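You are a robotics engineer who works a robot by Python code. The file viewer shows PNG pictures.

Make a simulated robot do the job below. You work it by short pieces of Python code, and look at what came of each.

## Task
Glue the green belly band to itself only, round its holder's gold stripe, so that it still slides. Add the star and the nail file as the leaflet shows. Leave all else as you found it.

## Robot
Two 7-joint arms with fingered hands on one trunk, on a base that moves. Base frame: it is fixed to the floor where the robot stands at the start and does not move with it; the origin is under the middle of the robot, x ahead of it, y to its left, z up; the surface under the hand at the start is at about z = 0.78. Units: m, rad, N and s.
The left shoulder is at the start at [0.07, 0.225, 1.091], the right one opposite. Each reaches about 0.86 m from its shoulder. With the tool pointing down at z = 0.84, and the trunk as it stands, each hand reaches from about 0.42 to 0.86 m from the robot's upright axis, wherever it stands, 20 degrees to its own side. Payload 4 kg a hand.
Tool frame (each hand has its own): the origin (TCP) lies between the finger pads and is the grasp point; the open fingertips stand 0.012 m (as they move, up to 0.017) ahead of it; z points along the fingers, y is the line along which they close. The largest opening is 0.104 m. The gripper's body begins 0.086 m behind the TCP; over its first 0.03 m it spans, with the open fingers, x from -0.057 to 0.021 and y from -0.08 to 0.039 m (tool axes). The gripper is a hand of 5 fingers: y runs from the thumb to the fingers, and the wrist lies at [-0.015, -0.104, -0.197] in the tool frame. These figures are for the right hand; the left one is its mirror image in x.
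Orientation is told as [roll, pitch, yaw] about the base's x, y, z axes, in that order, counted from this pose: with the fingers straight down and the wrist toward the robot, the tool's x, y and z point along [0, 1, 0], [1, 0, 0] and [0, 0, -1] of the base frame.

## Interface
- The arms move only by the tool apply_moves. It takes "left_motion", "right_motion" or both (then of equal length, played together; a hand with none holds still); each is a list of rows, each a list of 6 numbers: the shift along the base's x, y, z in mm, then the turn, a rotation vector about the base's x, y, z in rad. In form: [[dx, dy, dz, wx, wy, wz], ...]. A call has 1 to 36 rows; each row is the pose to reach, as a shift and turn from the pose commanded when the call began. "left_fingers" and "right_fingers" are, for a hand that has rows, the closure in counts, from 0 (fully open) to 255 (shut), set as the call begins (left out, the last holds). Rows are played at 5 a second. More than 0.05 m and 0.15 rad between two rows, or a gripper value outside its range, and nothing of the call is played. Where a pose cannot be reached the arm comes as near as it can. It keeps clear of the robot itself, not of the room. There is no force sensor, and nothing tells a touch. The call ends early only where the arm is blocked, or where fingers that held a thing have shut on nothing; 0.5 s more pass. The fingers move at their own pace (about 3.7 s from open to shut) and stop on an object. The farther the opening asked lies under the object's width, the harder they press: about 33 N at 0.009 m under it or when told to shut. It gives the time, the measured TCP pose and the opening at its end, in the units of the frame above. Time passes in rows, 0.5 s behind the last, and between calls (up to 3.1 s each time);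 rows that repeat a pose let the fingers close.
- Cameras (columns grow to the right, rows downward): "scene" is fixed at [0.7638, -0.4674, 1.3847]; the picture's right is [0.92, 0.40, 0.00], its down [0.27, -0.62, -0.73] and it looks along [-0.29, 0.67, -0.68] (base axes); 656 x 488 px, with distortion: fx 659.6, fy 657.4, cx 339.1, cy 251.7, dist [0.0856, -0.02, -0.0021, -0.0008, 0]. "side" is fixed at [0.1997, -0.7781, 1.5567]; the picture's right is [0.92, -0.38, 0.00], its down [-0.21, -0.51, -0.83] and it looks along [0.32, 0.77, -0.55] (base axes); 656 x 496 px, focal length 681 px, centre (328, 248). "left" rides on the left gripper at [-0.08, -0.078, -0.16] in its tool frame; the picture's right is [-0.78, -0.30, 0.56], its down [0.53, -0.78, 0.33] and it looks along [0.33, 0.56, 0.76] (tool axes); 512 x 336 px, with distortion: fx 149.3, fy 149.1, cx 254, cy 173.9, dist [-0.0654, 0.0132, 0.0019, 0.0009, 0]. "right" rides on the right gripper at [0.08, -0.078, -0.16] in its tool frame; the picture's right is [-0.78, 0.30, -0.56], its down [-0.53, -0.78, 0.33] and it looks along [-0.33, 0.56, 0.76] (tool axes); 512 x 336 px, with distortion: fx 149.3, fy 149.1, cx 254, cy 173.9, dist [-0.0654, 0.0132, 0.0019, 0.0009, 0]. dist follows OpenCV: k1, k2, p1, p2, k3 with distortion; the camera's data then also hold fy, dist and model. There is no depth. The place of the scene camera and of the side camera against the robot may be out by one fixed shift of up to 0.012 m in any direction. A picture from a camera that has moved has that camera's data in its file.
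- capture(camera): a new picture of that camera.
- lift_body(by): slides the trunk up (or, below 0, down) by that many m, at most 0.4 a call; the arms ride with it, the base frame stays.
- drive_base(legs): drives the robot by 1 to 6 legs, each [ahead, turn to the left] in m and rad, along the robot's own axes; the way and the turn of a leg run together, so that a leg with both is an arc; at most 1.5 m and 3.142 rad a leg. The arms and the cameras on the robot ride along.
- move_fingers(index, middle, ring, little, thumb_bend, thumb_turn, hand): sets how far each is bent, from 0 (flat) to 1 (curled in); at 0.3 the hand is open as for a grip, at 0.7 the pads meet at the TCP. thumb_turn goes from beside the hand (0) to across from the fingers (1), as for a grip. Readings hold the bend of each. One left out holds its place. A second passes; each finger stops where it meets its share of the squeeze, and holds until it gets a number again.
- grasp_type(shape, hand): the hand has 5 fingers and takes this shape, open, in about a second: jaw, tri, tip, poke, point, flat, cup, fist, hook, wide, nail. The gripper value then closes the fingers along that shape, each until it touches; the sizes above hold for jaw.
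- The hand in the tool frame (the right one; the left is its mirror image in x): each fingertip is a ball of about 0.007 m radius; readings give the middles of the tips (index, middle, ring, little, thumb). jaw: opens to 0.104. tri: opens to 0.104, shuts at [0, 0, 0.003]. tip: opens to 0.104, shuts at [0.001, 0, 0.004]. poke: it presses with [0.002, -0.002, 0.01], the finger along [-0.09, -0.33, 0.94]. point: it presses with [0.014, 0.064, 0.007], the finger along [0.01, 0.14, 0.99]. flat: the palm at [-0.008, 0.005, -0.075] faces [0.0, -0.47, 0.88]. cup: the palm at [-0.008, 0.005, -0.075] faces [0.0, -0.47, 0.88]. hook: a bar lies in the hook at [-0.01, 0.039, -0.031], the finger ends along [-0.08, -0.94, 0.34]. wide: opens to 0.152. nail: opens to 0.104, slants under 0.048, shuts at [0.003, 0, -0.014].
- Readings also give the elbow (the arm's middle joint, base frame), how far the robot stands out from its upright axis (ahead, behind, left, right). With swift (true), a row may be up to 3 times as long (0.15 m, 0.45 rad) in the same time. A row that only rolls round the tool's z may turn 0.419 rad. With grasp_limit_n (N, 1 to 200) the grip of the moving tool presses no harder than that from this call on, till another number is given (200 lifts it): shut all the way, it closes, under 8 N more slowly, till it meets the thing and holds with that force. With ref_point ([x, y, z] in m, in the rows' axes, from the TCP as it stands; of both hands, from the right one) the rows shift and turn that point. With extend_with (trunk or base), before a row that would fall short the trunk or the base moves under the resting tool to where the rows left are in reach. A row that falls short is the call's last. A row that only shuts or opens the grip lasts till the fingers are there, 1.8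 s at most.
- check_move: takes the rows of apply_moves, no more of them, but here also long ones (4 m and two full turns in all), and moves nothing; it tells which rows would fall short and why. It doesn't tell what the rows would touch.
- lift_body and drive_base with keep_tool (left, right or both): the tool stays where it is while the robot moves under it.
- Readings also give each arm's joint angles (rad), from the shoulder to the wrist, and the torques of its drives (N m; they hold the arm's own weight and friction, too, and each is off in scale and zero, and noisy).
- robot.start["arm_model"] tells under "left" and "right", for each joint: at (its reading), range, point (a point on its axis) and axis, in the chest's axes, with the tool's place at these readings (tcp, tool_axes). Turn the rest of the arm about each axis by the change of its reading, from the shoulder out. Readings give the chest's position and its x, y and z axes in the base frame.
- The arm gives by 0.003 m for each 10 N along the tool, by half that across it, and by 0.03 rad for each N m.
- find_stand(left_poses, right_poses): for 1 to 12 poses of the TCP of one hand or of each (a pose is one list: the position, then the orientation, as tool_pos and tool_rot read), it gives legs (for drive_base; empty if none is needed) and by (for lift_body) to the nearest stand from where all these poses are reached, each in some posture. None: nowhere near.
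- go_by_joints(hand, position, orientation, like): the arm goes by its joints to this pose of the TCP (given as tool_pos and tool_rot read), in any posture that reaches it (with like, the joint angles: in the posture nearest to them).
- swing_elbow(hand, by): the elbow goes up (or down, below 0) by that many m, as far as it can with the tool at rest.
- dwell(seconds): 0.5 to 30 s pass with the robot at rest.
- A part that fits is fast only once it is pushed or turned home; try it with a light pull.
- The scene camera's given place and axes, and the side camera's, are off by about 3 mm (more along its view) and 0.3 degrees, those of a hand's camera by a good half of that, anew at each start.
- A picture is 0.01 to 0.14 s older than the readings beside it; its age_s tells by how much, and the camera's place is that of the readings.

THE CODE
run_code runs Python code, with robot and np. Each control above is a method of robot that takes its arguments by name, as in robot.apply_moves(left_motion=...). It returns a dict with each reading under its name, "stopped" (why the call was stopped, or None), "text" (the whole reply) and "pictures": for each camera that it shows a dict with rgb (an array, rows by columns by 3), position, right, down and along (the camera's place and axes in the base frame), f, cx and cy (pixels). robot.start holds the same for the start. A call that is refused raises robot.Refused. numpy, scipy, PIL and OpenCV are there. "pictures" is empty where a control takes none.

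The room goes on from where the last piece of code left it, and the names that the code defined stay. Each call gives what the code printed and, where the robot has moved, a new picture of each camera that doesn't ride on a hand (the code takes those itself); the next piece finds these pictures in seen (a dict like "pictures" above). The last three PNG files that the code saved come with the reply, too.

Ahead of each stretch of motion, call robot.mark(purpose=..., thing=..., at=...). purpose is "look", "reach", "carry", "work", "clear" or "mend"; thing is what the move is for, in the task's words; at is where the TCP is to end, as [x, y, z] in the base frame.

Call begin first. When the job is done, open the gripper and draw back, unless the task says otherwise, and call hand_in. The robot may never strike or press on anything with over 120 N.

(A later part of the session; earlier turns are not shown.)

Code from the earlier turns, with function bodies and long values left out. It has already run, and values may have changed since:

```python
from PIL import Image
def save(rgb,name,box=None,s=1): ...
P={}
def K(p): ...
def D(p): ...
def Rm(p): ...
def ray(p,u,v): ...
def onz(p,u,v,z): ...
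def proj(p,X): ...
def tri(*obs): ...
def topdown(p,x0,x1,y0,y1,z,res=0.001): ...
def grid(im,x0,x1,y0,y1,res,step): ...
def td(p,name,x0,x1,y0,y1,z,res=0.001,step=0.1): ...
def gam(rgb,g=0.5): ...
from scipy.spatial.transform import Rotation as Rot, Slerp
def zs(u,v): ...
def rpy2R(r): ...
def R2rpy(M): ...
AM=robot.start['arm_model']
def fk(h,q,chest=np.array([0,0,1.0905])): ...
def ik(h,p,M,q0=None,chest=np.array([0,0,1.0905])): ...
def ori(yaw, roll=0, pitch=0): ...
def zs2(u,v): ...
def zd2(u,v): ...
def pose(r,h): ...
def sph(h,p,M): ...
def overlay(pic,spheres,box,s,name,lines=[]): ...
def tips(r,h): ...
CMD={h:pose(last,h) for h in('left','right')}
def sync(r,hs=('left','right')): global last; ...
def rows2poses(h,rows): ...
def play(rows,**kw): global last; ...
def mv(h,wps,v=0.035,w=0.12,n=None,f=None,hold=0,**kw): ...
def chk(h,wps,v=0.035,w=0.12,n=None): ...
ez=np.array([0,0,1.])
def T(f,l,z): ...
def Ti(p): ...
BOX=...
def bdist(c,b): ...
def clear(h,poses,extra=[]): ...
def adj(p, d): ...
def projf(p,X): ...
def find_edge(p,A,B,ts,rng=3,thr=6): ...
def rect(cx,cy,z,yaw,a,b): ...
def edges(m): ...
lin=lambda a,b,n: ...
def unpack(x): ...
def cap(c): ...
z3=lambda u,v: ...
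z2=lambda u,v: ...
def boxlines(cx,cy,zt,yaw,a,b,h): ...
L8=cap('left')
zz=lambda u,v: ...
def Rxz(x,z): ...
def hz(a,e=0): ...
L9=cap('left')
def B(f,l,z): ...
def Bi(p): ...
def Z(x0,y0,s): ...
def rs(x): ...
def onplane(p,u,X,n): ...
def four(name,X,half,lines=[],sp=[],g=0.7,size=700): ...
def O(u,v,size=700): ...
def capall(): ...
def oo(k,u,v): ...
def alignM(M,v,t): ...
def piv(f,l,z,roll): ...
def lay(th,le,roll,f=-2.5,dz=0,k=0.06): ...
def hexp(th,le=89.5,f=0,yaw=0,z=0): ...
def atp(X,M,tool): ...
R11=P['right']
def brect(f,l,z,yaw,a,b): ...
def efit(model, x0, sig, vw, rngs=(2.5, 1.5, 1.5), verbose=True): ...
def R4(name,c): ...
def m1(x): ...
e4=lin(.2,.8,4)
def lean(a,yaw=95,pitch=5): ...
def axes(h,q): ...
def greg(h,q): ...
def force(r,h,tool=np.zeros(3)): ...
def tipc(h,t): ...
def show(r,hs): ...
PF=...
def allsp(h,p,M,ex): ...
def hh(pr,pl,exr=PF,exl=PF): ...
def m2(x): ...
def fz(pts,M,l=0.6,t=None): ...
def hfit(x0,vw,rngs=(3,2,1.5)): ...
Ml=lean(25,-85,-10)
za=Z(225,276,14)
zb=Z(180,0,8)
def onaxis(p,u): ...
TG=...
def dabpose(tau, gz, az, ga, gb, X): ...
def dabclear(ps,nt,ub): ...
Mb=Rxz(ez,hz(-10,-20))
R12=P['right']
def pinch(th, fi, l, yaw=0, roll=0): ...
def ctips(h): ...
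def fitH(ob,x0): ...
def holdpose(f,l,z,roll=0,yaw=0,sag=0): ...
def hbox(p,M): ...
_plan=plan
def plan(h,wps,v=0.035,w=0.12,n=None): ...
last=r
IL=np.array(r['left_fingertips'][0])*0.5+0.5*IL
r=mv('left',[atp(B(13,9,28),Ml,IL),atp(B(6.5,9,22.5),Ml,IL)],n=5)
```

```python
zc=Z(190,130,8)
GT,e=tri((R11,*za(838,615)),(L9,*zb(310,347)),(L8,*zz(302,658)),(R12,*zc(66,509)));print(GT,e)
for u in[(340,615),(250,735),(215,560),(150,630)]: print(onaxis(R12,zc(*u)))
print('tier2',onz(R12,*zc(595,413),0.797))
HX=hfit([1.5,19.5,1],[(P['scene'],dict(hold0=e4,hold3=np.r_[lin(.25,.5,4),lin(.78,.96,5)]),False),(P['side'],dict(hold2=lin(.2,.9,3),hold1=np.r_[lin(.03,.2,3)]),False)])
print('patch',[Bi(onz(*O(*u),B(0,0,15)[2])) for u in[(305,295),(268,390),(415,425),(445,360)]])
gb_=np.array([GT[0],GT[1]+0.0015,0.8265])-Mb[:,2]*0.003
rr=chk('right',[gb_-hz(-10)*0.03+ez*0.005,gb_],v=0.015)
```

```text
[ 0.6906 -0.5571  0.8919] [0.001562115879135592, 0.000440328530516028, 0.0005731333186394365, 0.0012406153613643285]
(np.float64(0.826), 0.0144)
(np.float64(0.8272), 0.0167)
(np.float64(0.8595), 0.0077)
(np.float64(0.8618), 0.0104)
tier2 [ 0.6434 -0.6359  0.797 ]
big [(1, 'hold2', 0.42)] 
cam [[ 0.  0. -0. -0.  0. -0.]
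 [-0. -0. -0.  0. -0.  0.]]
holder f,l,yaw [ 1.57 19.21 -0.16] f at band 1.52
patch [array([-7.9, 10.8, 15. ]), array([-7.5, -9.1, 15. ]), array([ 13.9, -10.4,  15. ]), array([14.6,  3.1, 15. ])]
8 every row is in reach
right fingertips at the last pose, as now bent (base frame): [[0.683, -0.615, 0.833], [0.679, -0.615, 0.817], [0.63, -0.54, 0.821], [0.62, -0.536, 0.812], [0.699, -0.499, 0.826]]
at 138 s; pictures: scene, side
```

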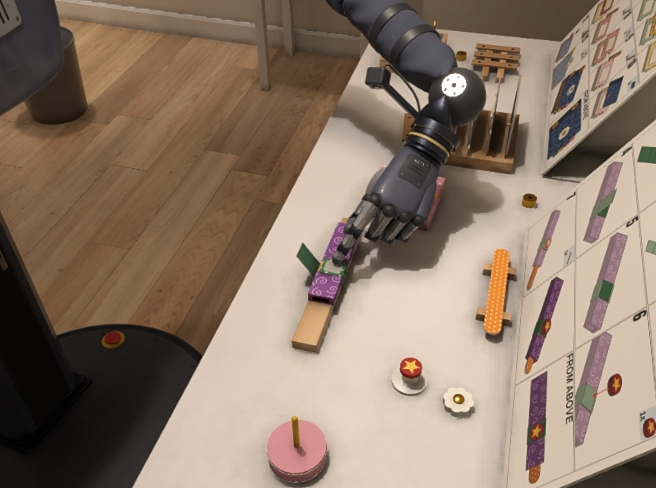

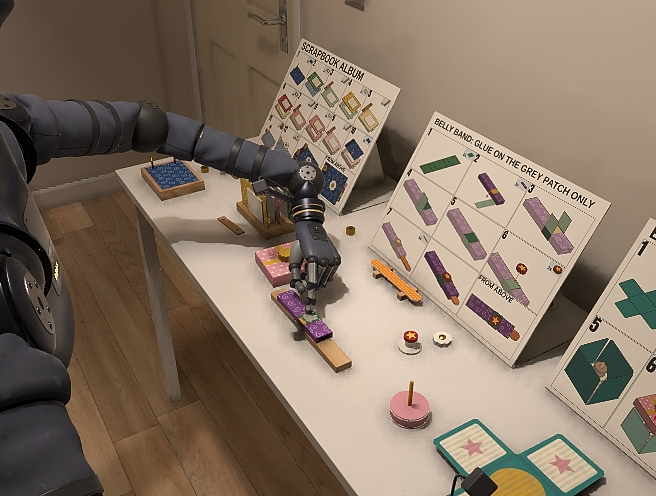

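```python
robot.mark(purpose='reach',thing='glue',at=gb_.tolist())
r=play({'right':rr},right_fingers=110);capall();R13=P['right']
def bottle(base,ax):
    a=np.cross(ax,[1,0.1,0.05]);a/=np.linalg.norm(a);b=np.cross(ax,a);th=np.linspace(0,2*np.pi,25)
    return [base+ax*h+rr_*(np.outer(np.cos(th),a)+np.outer(np.sin(th),b)) for h,rr_ in((0,.0155),(.046,.0155),(.08,.009),(.11,.0012))]+[[base,base+ax*0.11]]
overlay(R13,[(t,.007) for t in tips(r,'right')[[0,1,4]]],(180,140,310,260),8,'a.png',bottle(np.array([GT[0],GT[1],0.7819]),ez));print(tips(r,'right'))
```

```text
t 140.5 stopped: None chest [0.0267, 0.0012, 1.1597]
left [0.5271 0.1478 0.7989] err [ 0.3 -1.7 -2.3] [ 0.002 -0.001  0.003] w 0.0959 F [-0.  -0.1  0.2] idx [-0.0122  0.062   0.0001]
right [ 0.6868 -0.5582  0.827 ] err [-1.5 -2.9 -0.5] [ 0.001 -0.     0.001] w 0.0585 F [ 1.4 -1.1 -0.4] idx [0.009  0.0369 0.0049]
   bend [0.47, 0.47, 0.95, 0.96, 0.48, 1.0] q [0.358, 0.639, -0.284, 1.251, -0.576, -0.885, 2.78] elbow [0.2086, -0.4187, 0.9158]
[[ 0.688  -0.5959  0.8337]
 [ 0.6819 -0.5948  0.818 ]
 [ 0.6273 -0.5412  0.8223]
 [ 0.6185 -0.5376  0.8142]
 [ 0.6964 -0.523   0.8264]]
at 141 s; pictures: scene, side, a.png
```

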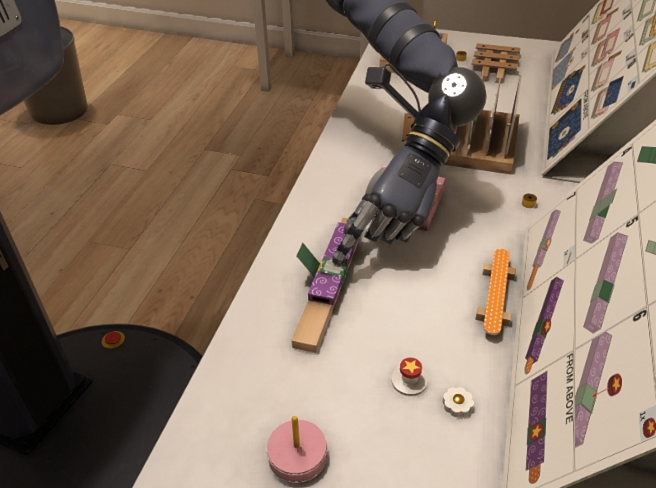

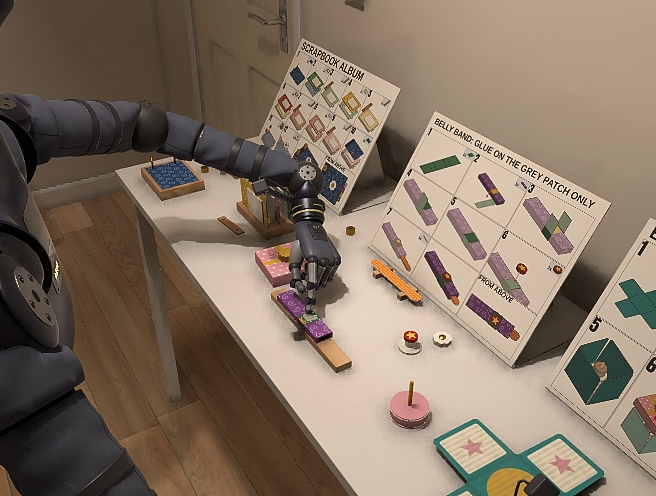

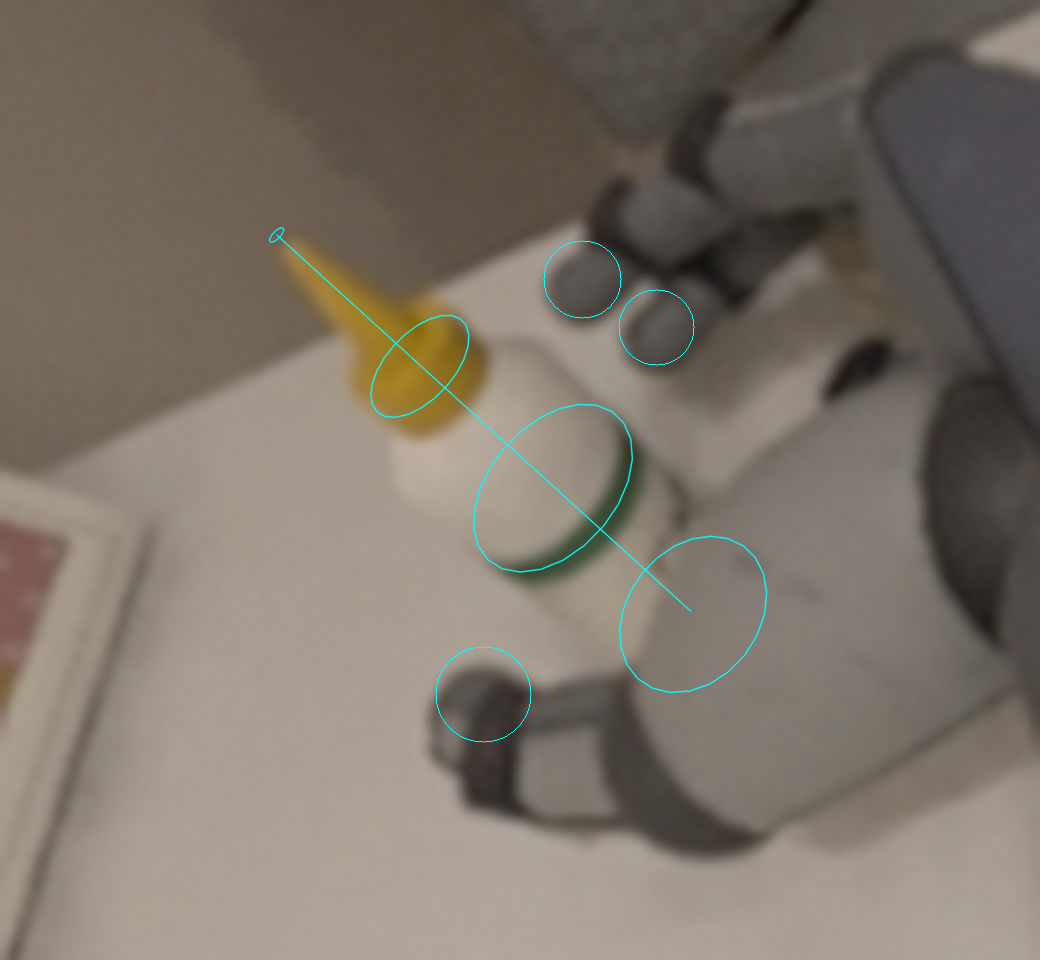

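```python
r=mv('right',[CMD['right'][0]+np.array([0.0008,0.0015,0])],n=5,f=255,grasp_limit_n=8);print(r['right_fingertips']);GB=CMD['right']
R14=cap('right');r14=r
overlay(R14,[(t,.007) for t in tips(r,'right')[[0,1,4]]],(180,140,310,260),7,'a.png',bottle(np.array([GT[0],GT[1],0.7819]),ez))
robot.mark(purpose='carry',thing='glue',at=dabpose(20,0.8265,-5,12,22,B(2,-3,17))[0][0].tolist())
r=mv('right',[GB[0]+ez*0.05+np.array([-0.01,0.005,0])],n=6);print(r['right_fingertips']);R15=cap('right');r15=r
overlay(R15,[(t,.007) for t in tips(r,'right')[[0,1,4]]],(180,140,310,260),7,'b.png',bottle(np.array([GT[0]-.01,GT[1]+.005,0.8319]),ez));
```

```text
t 143.6 stopped: None chest [0.0266, 0.001, 1.1596]
left [0.5269 0.1477 0.7988] err [ 0.1 -1.7 -2.4] [ 0.002 -0.001  0.003] w 0.0959 F [0.1 0.2 0.3] idx [-0.0122  0.062   0.0001]
right [ 0.6888 -0.555   0.8261] err [-0.  -1.4 -1.4] [ 0.001 -0.     0.001] w 0.0248 F [ 0.3 -0.3 -0.4] idx [0.0079 0.0158 0.0037]
   bend [0.63, 0.62, 1.0, 1.0, 0.58, 1.0] q [0.34, 0.552, -0.152, 1.246, -0.635, -0.836, 2.684] elbow [0.2106, -0.3965, 0.9012]
[[0.0079, 0.0158, 0.0037], [-0.0103, 0.0176, 0.0047], [-0.0249, -0.0049, -0.0659], [-0.0376, -0.0062, -0.0699], [0.0003, -0.0216, 0.0034]]
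t 145.5 stopped: None chest [0.0266, 0.0012, 1.1593]
left [0.5269 0.1476 0.7986] err [ 0.1 -1.8 -2.6] [ 0.002 -0.001  0.003] w 0.0959 F [-0.2 -0.6 -0.6] idx [-0.0122  0.062   0.0001]
right [ 0.679  -0.5507  0.8762] err [ 0.1 -2.1 -1.3] [-0.001 -0.     0.001] w 0.0242 F [ 0.2 -0.1 -1.2] idx [0.0079 0.0158 0.0037]
   bend [0.63, 0.62, 1.0, 1.0, 0.59, 1.0] q [0.311, 0.604, -0.126, 1.433, -0.51, -0.955, 2.555] elbow [0.1981, -0.4089, 0.9063]
[[0.0079, 0.0158, 0.0037], [-0.0103, 0.0176, 0.0047], [-0.025, -0.0057, -0.0659], [-0.0367, -0.0044, -0.0714], [0.0003, -0.0216, 0.0034]]
at 146 s; pictures: scene, side, a.png, b.png
```

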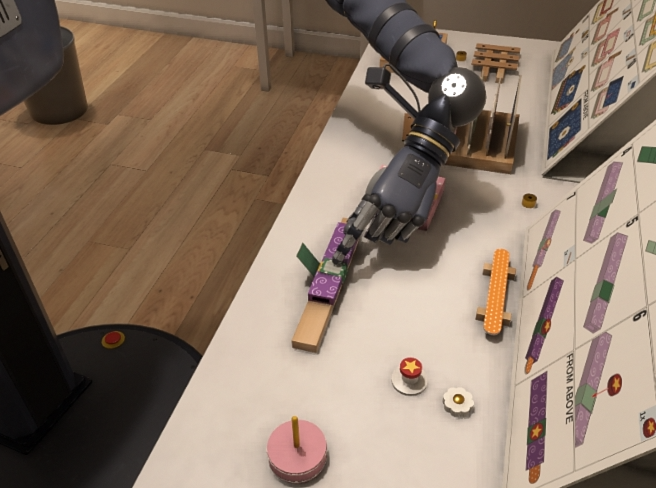

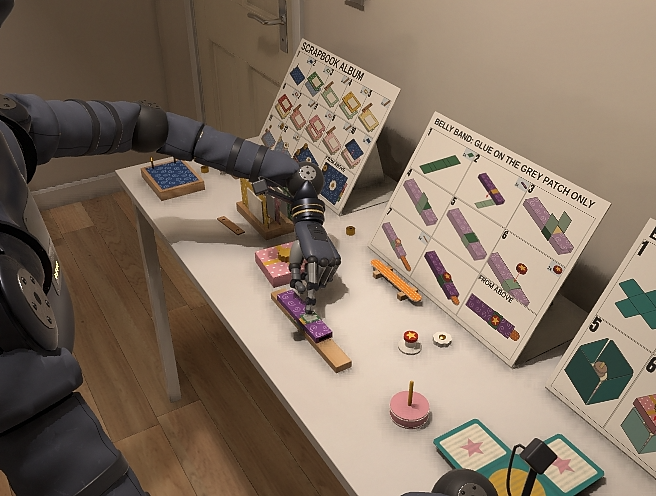

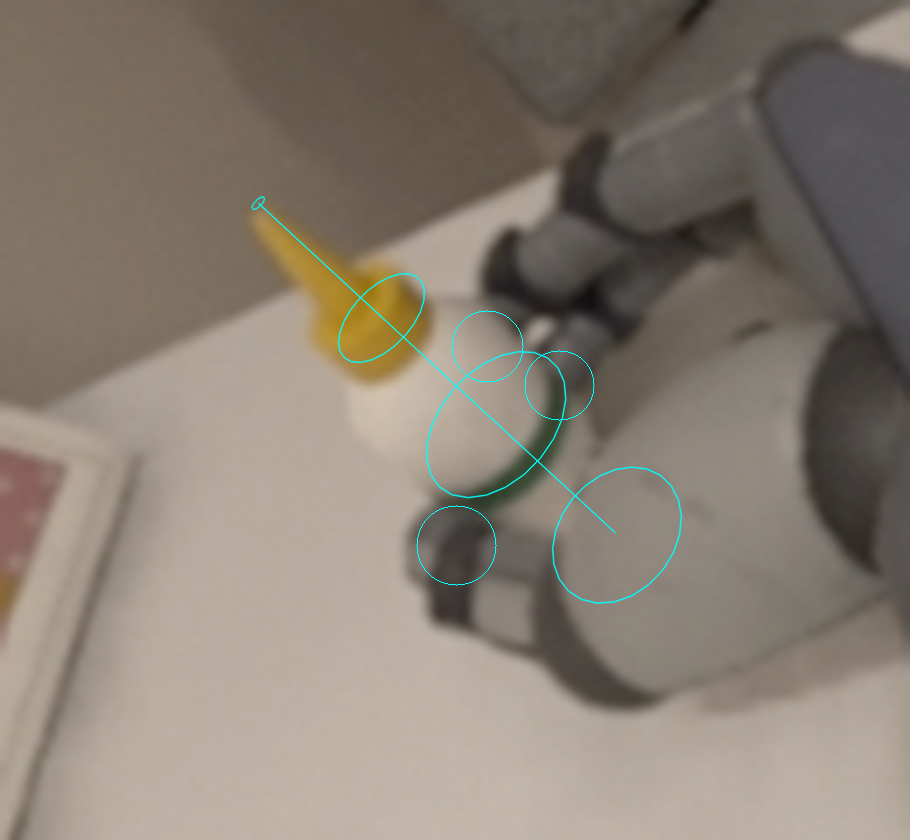

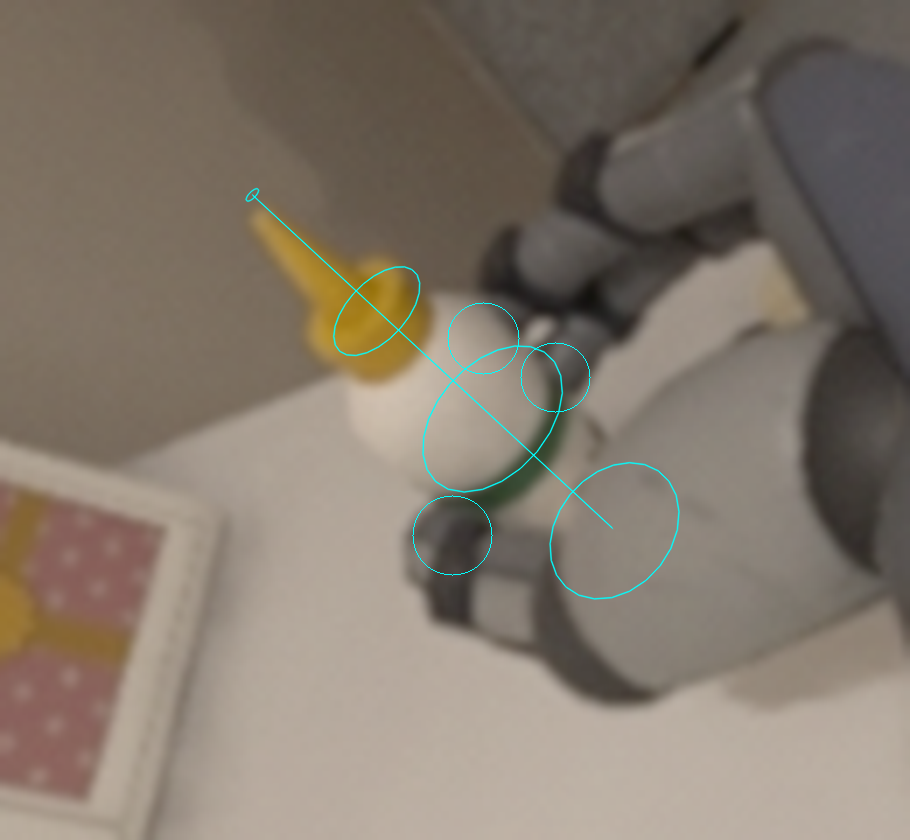

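```python
import inspect
capall()
Image.fromarray(np.concatenate([P['scene']['rgb'],P['side']['rgb'][:488]],1)).save('a.png')
four('b.png',CMD['right'][0]+np.array([0,0,0.01]),0.08)
four('c.png',B(0,0,15),0.06)
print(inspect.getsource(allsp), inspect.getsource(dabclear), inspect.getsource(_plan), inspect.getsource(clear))
print(last['text'])
```

```text
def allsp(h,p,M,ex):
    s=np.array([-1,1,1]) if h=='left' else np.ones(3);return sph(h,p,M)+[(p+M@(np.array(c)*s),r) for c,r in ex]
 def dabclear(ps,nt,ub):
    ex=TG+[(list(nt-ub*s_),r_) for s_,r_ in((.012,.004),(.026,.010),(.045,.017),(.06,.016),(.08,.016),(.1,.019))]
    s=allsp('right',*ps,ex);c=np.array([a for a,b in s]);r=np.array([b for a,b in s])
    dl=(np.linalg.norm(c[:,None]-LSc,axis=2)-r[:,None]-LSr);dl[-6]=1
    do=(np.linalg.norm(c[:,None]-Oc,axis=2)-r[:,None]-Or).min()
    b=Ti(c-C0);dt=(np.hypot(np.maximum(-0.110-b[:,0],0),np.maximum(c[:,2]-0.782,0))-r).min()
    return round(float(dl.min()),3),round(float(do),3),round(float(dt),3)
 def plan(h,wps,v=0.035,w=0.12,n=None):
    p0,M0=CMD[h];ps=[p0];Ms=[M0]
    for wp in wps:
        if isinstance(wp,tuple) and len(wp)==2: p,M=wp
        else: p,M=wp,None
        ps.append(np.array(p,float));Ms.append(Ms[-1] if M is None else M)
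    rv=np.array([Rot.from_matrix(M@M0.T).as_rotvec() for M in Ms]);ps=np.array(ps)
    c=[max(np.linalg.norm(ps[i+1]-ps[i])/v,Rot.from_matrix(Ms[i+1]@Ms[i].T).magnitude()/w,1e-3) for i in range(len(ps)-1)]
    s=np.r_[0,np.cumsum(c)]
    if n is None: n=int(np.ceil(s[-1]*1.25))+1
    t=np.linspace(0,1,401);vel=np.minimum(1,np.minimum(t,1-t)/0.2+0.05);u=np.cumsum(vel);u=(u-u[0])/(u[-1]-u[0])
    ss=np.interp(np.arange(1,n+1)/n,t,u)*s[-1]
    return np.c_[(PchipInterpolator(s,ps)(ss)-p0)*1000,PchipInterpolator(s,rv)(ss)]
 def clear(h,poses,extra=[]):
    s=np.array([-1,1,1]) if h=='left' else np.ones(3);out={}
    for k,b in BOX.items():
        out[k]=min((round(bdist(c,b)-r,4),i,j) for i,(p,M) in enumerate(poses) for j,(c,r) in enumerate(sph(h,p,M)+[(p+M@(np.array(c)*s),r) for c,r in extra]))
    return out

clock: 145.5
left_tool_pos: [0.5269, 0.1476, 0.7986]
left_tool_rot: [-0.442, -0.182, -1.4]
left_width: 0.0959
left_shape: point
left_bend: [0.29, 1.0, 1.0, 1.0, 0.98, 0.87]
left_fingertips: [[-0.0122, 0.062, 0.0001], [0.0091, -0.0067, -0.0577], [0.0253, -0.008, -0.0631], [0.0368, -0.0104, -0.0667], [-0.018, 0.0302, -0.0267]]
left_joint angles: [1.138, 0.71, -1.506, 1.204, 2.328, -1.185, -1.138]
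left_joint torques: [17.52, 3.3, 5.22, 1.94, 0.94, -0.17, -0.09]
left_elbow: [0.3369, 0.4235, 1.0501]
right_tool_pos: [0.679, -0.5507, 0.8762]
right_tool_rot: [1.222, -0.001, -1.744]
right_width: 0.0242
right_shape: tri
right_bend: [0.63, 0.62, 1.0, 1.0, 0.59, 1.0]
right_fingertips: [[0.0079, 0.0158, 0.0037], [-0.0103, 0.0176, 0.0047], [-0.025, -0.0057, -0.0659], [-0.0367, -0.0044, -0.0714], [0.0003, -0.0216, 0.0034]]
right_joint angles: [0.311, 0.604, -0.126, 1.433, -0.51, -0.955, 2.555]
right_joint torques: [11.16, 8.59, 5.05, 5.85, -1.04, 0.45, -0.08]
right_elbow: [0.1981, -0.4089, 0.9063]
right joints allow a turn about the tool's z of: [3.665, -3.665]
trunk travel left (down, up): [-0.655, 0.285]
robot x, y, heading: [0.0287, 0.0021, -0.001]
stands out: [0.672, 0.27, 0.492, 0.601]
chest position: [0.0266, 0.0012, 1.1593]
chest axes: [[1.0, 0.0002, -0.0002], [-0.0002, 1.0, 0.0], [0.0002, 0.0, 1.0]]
at 146 s; pictures: a.png, b.png, c.png
```

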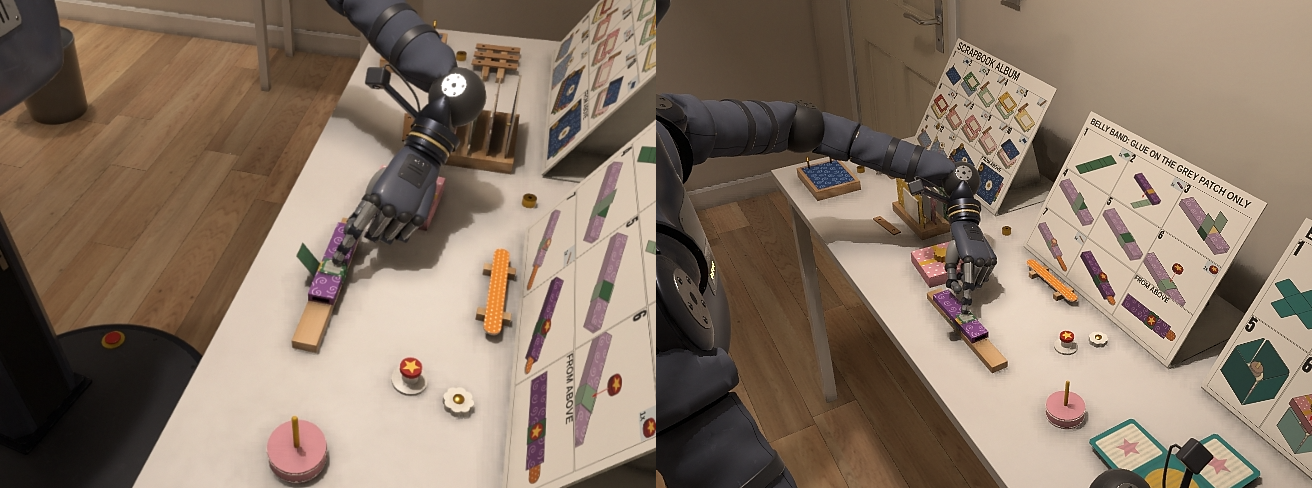

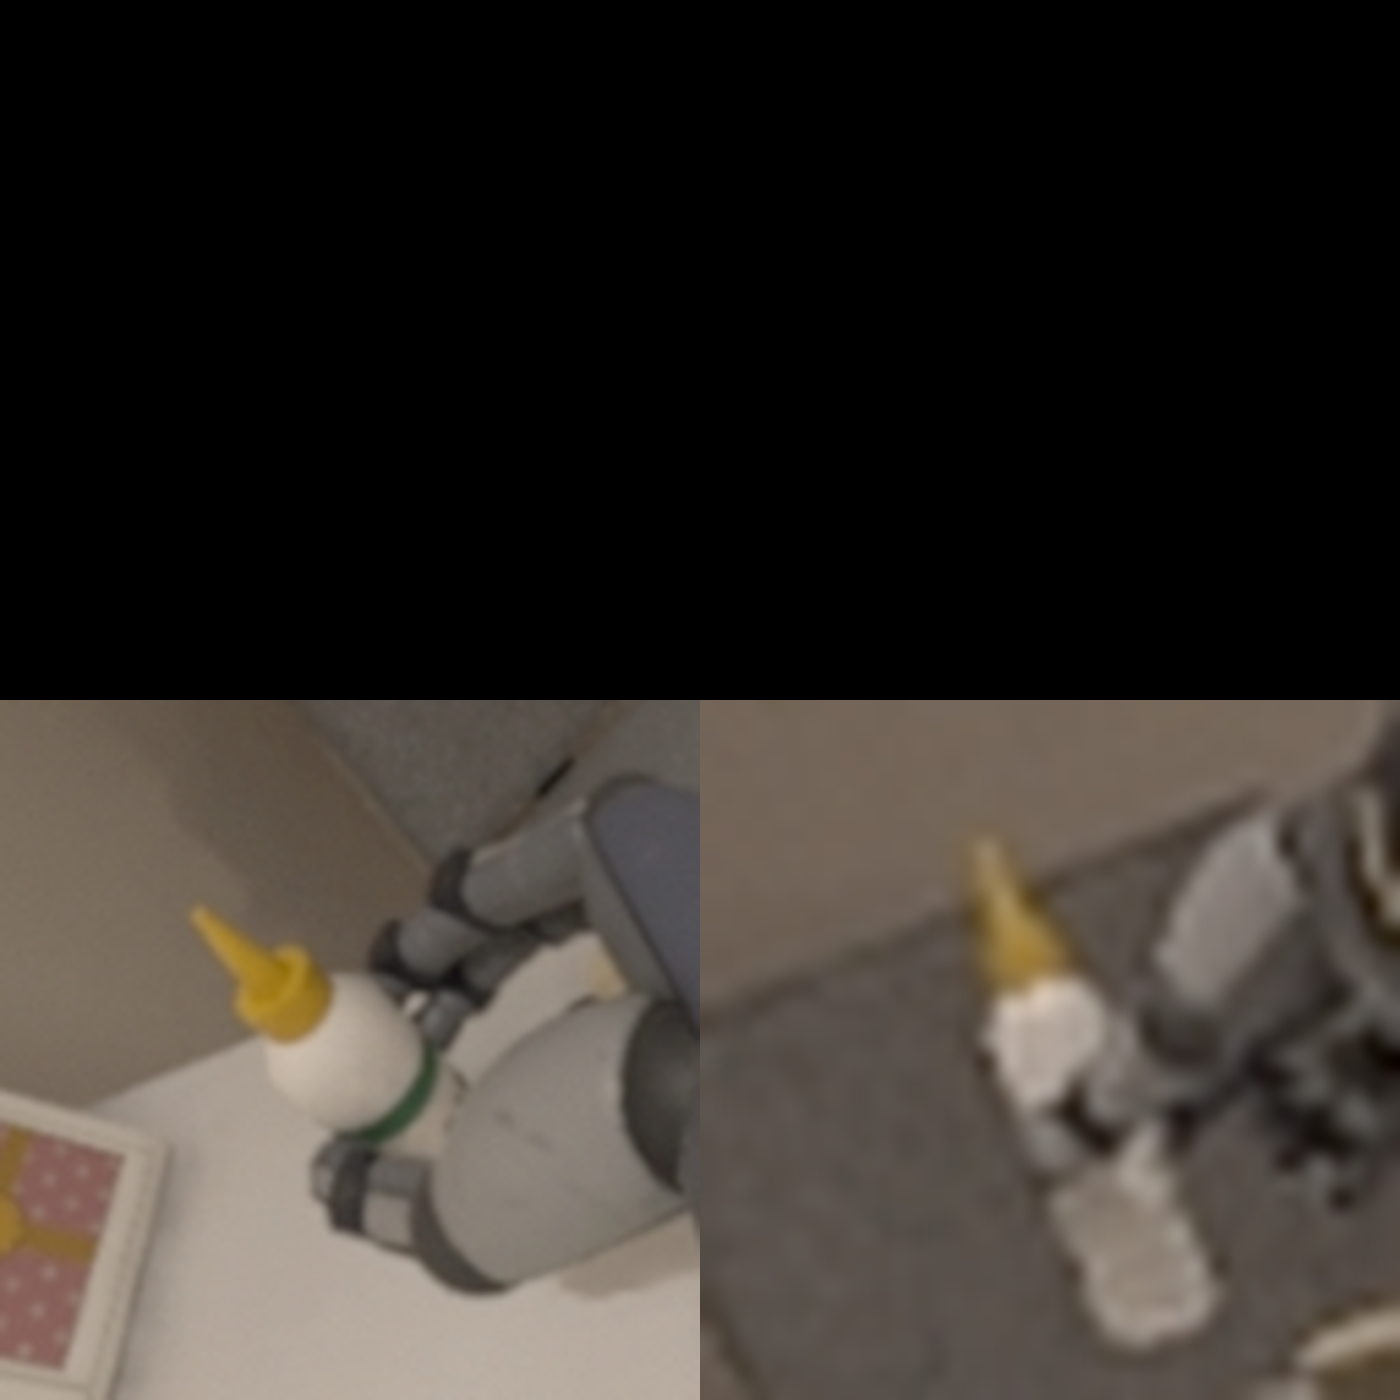

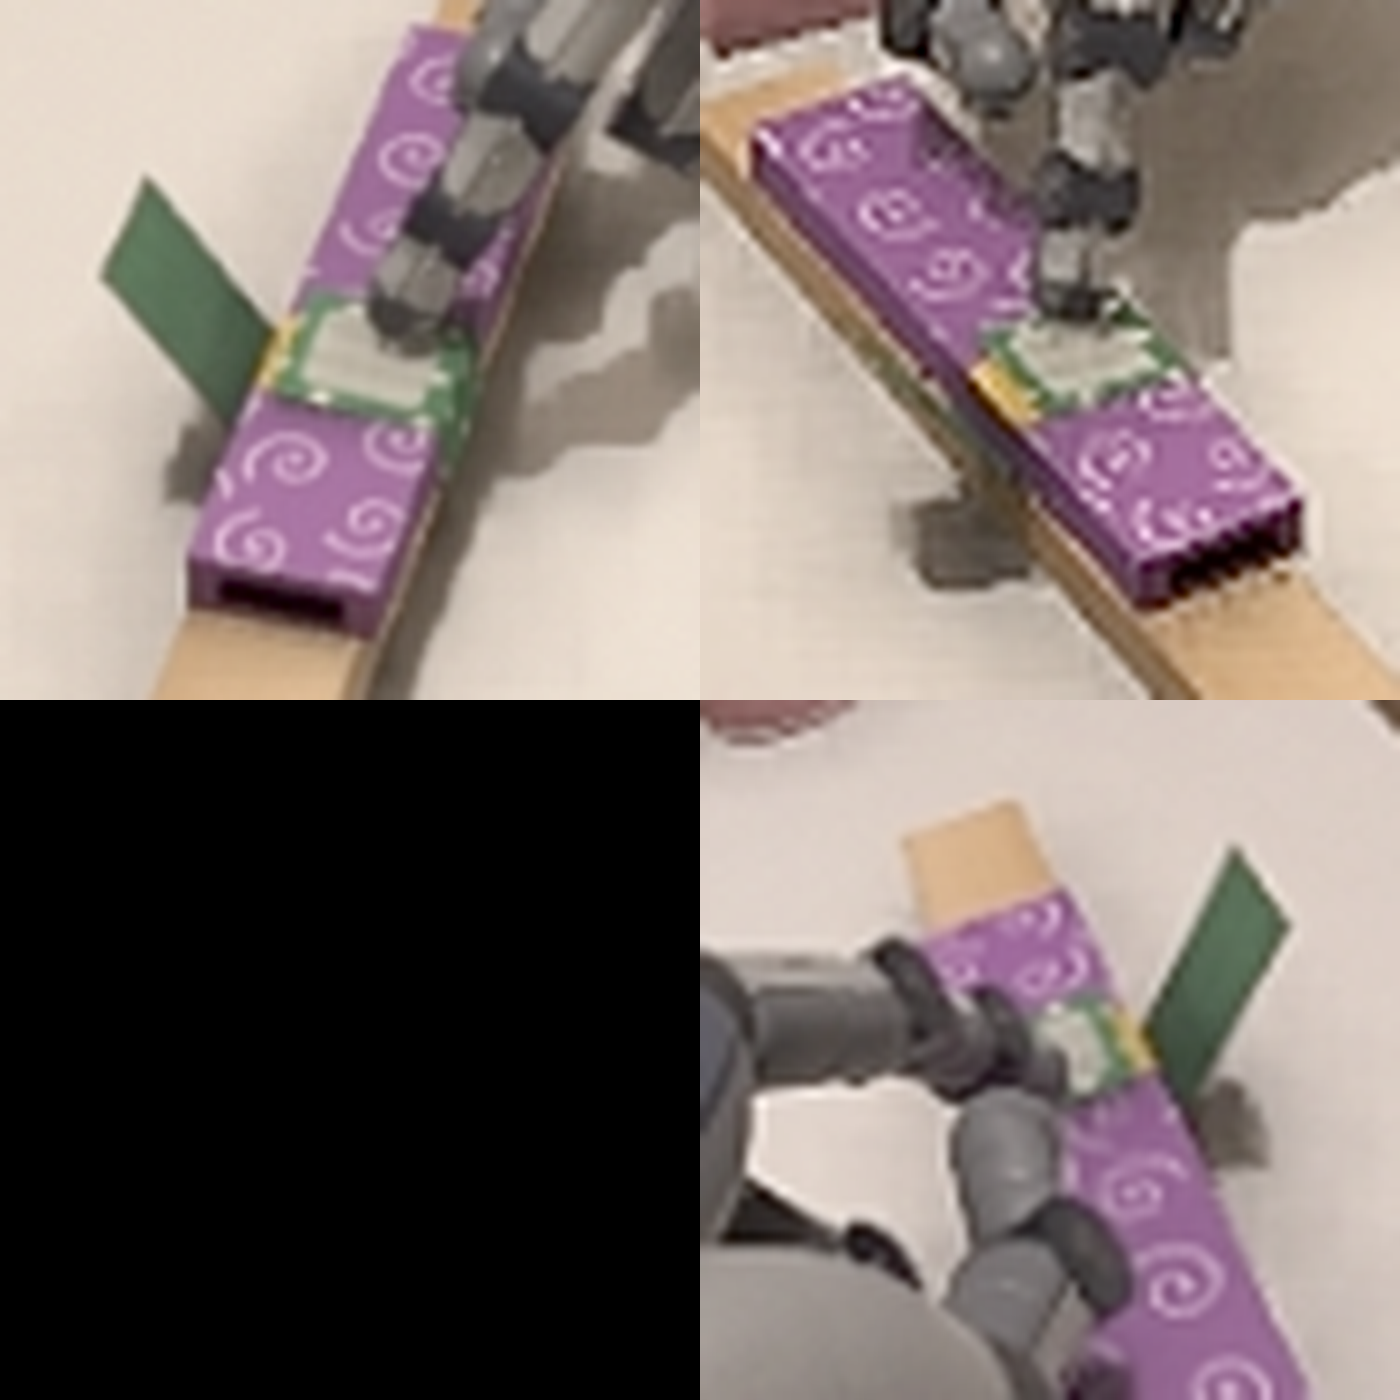

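```python
pr,Mr=CMD['right']
(pd,Md),nt,ub=dabpose(20,0.8265,-5,12,22,B(2,-3,16))
print(pd,Md,nt,ub)
tipw=pr+Mr@nt; ax=Mr@ub
four('b.png',pr+np.array([0,0,0.01]),0.08,lines=bottle(tipw-ax*0.11,ax))
rv=Rot.from_matrix(Md@Mr.T).as_rotvec();print(rv,np.linalg.norm(rv))
for s in np.linspace(0,1,7):
    M=Rot.from_rotvec(rv*s).as_matrix()@Mr;print(round(s,2),(M@ub).round(2),M[:,2].round(2),(M@np.array([-0.015,-0.104,-0.197])).round(3),(M@np.array([0.08,-0.078,-0.16])).round(3))
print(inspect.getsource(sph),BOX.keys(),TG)
```

```text
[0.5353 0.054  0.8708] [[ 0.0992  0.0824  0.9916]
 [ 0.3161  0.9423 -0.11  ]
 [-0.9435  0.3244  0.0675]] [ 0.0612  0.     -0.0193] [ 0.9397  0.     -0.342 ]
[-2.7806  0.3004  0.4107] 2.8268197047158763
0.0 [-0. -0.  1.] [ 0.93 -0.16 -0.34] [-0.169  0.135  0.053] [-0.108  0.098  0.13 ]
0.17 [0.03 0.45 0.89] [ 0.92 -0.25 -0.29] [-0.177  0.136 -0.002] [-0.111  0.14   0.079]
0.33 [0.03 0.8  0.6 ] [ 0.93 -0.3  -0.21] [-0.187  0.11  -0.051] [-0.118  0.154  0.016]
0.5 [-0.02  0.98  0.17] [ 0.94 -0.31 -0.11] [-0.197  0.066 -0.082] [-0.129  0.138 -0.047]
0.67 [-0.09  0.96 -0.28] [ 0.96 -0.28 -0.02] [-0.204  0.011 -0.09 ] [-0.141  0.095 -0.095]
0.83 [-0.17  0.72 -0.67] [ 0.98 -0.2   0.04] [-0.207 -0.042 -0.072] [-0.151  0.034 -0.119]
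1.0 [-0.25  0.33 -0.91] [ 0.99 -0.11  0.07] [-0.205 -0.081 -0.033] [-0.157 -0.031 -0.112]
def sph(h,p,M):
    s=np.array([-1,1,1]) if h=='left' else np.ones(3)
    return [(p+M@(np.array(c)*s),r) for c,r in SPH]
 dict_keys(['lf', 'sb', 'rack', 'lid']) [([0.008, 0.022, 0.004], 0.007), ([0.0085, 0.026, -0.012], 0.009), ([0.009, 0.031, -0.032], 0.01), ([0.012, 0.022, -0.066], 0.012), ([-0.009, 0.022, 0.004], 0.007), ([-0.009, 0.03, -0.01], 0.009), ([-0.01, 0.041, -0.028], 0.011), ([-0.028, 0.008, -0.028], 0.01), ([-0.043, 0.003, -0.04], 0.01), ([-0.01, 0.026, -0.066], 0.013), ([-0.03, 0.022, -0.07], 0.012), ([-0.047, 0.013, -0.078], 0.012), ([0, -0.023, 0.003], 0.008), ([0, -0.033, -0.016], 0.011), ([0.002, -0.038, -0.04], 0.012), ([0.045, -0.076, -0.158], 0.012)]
at 146 s; pictures: b.png
```

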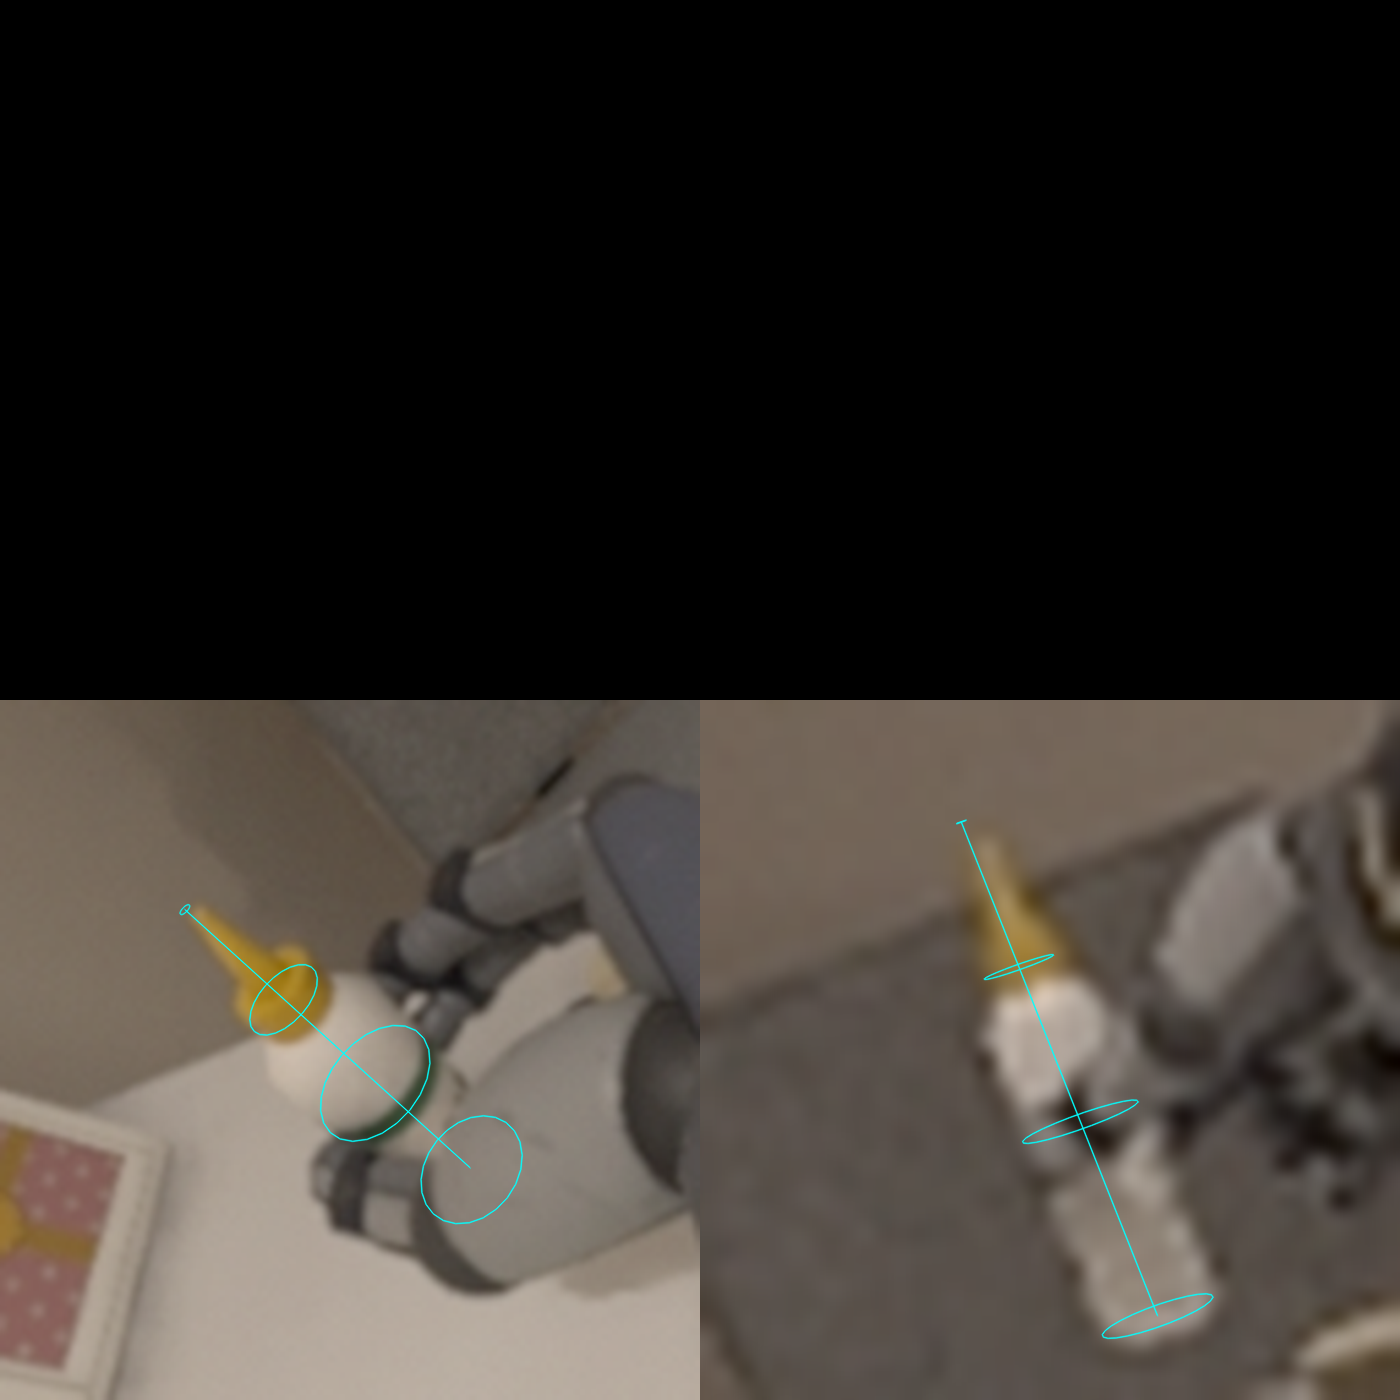

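```python
Ms=lambda s:Rot.from_rotvec(rv*s).as_matrix()@Mr
s_=allsp('left',*CMD['left'],PF);LSc=np.array([a for a,b in s_]);LSr=np.array([b for a,b in s_])
dn=Md@ub
WP=[(np.array([0.63,-0.45,0.95]),Ms(0.06)),(np.array([0.55,-0.22,0.97]),Ms(0.3)),(np.array([0.52,-0.05,0.955]),Ms(0.6)),(pd-dn*0.025+np.array([-0.008,0,0.004]),Md)]
rows=chk('right',WP,v=0.04,w=0.125)
q=np.array(last['right_joint angles']);ch=np.array(last['chest position'])
for i,ps in enumerate(rows2poses('right',rows)):
    q,e,pts=ik('right',*ps,q,ch)
    if i%2==0 or i==len(rows)-1: print(i,ps[0],dabclear(ps,nt,ub),q.round(2),round(e,4),pts[3].round(2),pts[5].round(2))
print(dabclear((pd,Md),nt,ub), AM['right']['range'])
```

```text
33 every row is in reach
right fingertips at the last pose, as now bent (base frame): [[0.539, 0.061, 0.894], [0.538, 0.057, 0.911], [0.465, 0.038, 0.914], [0.459, 0.035, 0.925], [0.534, 0.023, 0.889]]
0 [ 0.6767 -0.5452  0.8811] (0.452, 0.217, 0.044) [ 0.31  0.61 -0.13  1.46 -0.51 -0.98  2.54] 0.0 [ 0.2  -0.41  0.91] [ 0.51 -0.41  0.93]
2 [ 0.6665 -0.5265  0.9003] (0.437, 0.213, 0.063) [ 0.28  0.61 -0.13  1.57 -0.51 -1.06  2.5 ] 0.0 [ 0.19 -0.41  0.9 ] [ 0.5  -0.39  0.95]
4 [ 0.6481 -0.4901  0.9318] (0.41, 0.201, 0.095) [ 0.24  0.61 -0.15  1.75 -0.54 -1.19  2.44] 0.0 [ 0.18 -0.41  0.9 ] [ 0.48 -0.35  0.97]
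6 [ 0.6229 -0.433   0.953 ] (0.363, 0.18, 0.117) [ 0.21  0.57 -0.24  1.91 -0.68 -1.33  2.37] 0.0 [ 0.17 -0.4   0.89] [ 0.45 -0.29  0.98]
8 [ 0.5947 -0.361   0.9621] (0.303, 0.163, 0.128) [ 0.18  0.52 -0.41  2.02 -0.92 -1.45  2.27] 0.0 [ 0.17 -0.38  0.88] [ 0.42 -0.22  0.97]
10 [ 0.5685 -0.2859  0.9679] (0.249, 0.131, 0.125) [ 0.18  0.45 -0.61  2.05 -1.19 -1.52  2.14] 0.0 [ 0.17 -0.36  0.87] [ 0.39 -0.16  0.95]
12 [ 0.5501 -0.2204  0.97  ] (0.213, 0.104, 0.11) [ 0.2   0.39 -0.79  2.02 -1.41 -1.55  1.99] 0.0 [ 0.17 -0.34  0.86] [ 0.36 -0.1   0.93]
14 [ 0.538  -0.1649  0.9684] (0.174, 0.097, 0.097) [ 0.22  0.34 -0.92  1.96 -1.57 -1.53  1.85] 0.0 [ 0.18 -0.32  0.85] [ 0.35 -0.06  0.91]
16 [ 0.5278 -0.1138  0.9644] (0.145, 0.098, 0.088) [ 0.24  0.3  -1.03  1.9  -1.69 -1.49  1.69] 0.0 [ 0.18 -0.31  0.85] [ 0.33 -0.04  0.89]
18 [ 0.5213 -0.0711  0.9588] (0.134, 0.088, 0.082) [ 0.26  0.29 -1.11  1.85 -1.76 -1.42  1.54] 0.0 [ 0.19 -0.3   0.85] [ 0.32 -0.02  0.87]
20 [ 0.52   -0.04    0.9527] (0.128, 0.079, 0.065) [ 0.28  0.29 -1.16  1.82 -1.78 -1.32  1.38] 0.0 [ 0.19 -0.3   0.85] [ 0.32 -0.02  0.86]
22 [ 0.5203 -0.013   0.9443] (0.1, 0.08, 0.045) [ 0.31  0.31 -1.2   1.81 -1.77 -1.21  1.22] 0.0 [ 0.2  -0.31  0.86] [ 0.31 -0.02  0.86]
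24 [0.5215 0.0109 0.9333] (0.073, 0.074, 0.034) [ 0.33  0.32 -1.23  1.81 -1.73 -1.08  1.04] 0.0 [ 0.21 -0.31  0.86] [ 0.31 -0.02  0.85]
26 [0.5244 0.0299 0.9203] (0.051, 0.06, 0.031) [ 0.35  0.34 -1.25  1.82 -1.65 -0.94  0.83] 0.0 [ 0.21 -0.32  0.86] [ 0.32 -0.02  0.86]
28 [0.5284 0.0405 0.9085] (0.037, 0.051, 0.03) [ 0.37  0.36 -1.25  1.83 -1.54 -0.84  0.64] 0.0 [ 0.22 -0.32  0.87] [ 0.32 -0.03  0.86]
30 [0.5319 0.0446 0.9007] (0.03, 0.047, 0.03) [ 0.39  0.37 -1.26  1.84 -1.45 -0.78  0.51] 0.0 [ 0.22 -0.33  0.87] [ 0.33 -0.03  0.86]
32 [0.5334 0.0456 0.8976] (0.028, 0.045, 0.03) [ 0.39  0.38 -1.26  1.84 -1.41 -0.76  0.45] 0.0 [ 0.22 -0.33  0.87] [ 0.33 -0.04  0.86]
(0.009, 0.019, 0.027) [[-1.15192, 2.96706], [-0.40143, 2.56563], [-2.56563, 2.56563], [0.03491, 2.51327], [-2.86234, 2.86234], [-2.00713, 2.00713], [-3.00197, 3.00197]]
at 146 s; pictures: scene, side
```

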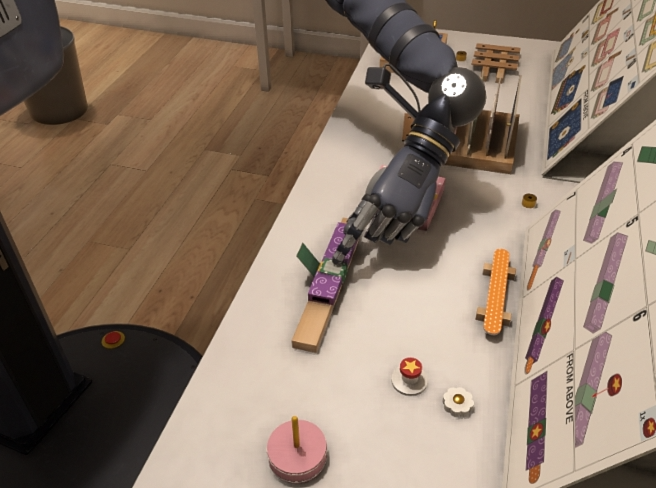

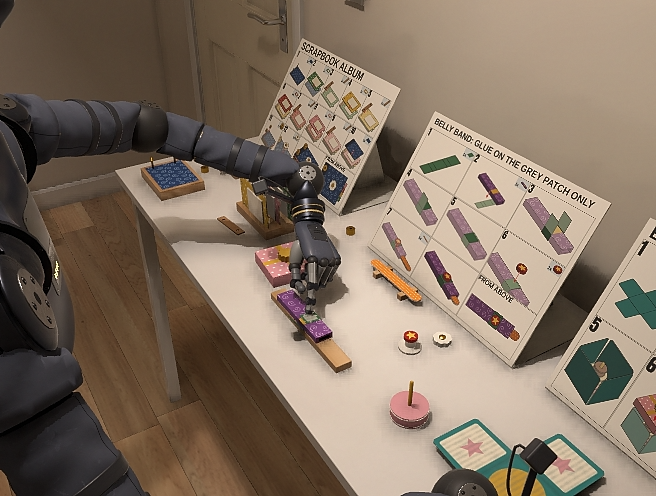

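```python
robot.mark(purpose='carry',thing='glue bottle',at=[0.52,-0.045,0.953])
r=mv('right',WP[:2]+[(np.array([0.52,-0.045,0.953]),Ms(0.55))],v=0.042,w=0.125)
capall()
def bl():
    p,M=CMD['right'];return bottle(p+M@(nt-ub*0.11),M@ub)
four('b.png',CMD['right'][0]+CMD['right'][1]@ub*0.015,0.08,lines=bl())
```

```text
t 149.9 stopped: None chest [0.0274, 0.0012, 1.1592]
left [0.5269 0.1476 0.7988] err [ 0.1 -1.8 -2.4] [ 0.002 -0.001  0.003] w 0.0959 F [ 0.   0.1 -0.1] idx [-0.0122  0.062   0.0001]
right [ 0.5222 -0.0462  0.9504] err [ 2.  -1.5 -2.6] [-0.002  0.001  0.006] w 0.0247 F [-0.6 -0.1 -0.8] idx [0.0079 0.0158 0.0037]
   bend [0.63, 0.62, 1.0, 1.0, 0.58, 1.0] q [0.274, 0.223, -1.143, 1.775, -1.782, -1.438, 1.532] elbow [0.194, -0.2794, 0.8483]
at 150 s; pictures: scene, side, b.png
```

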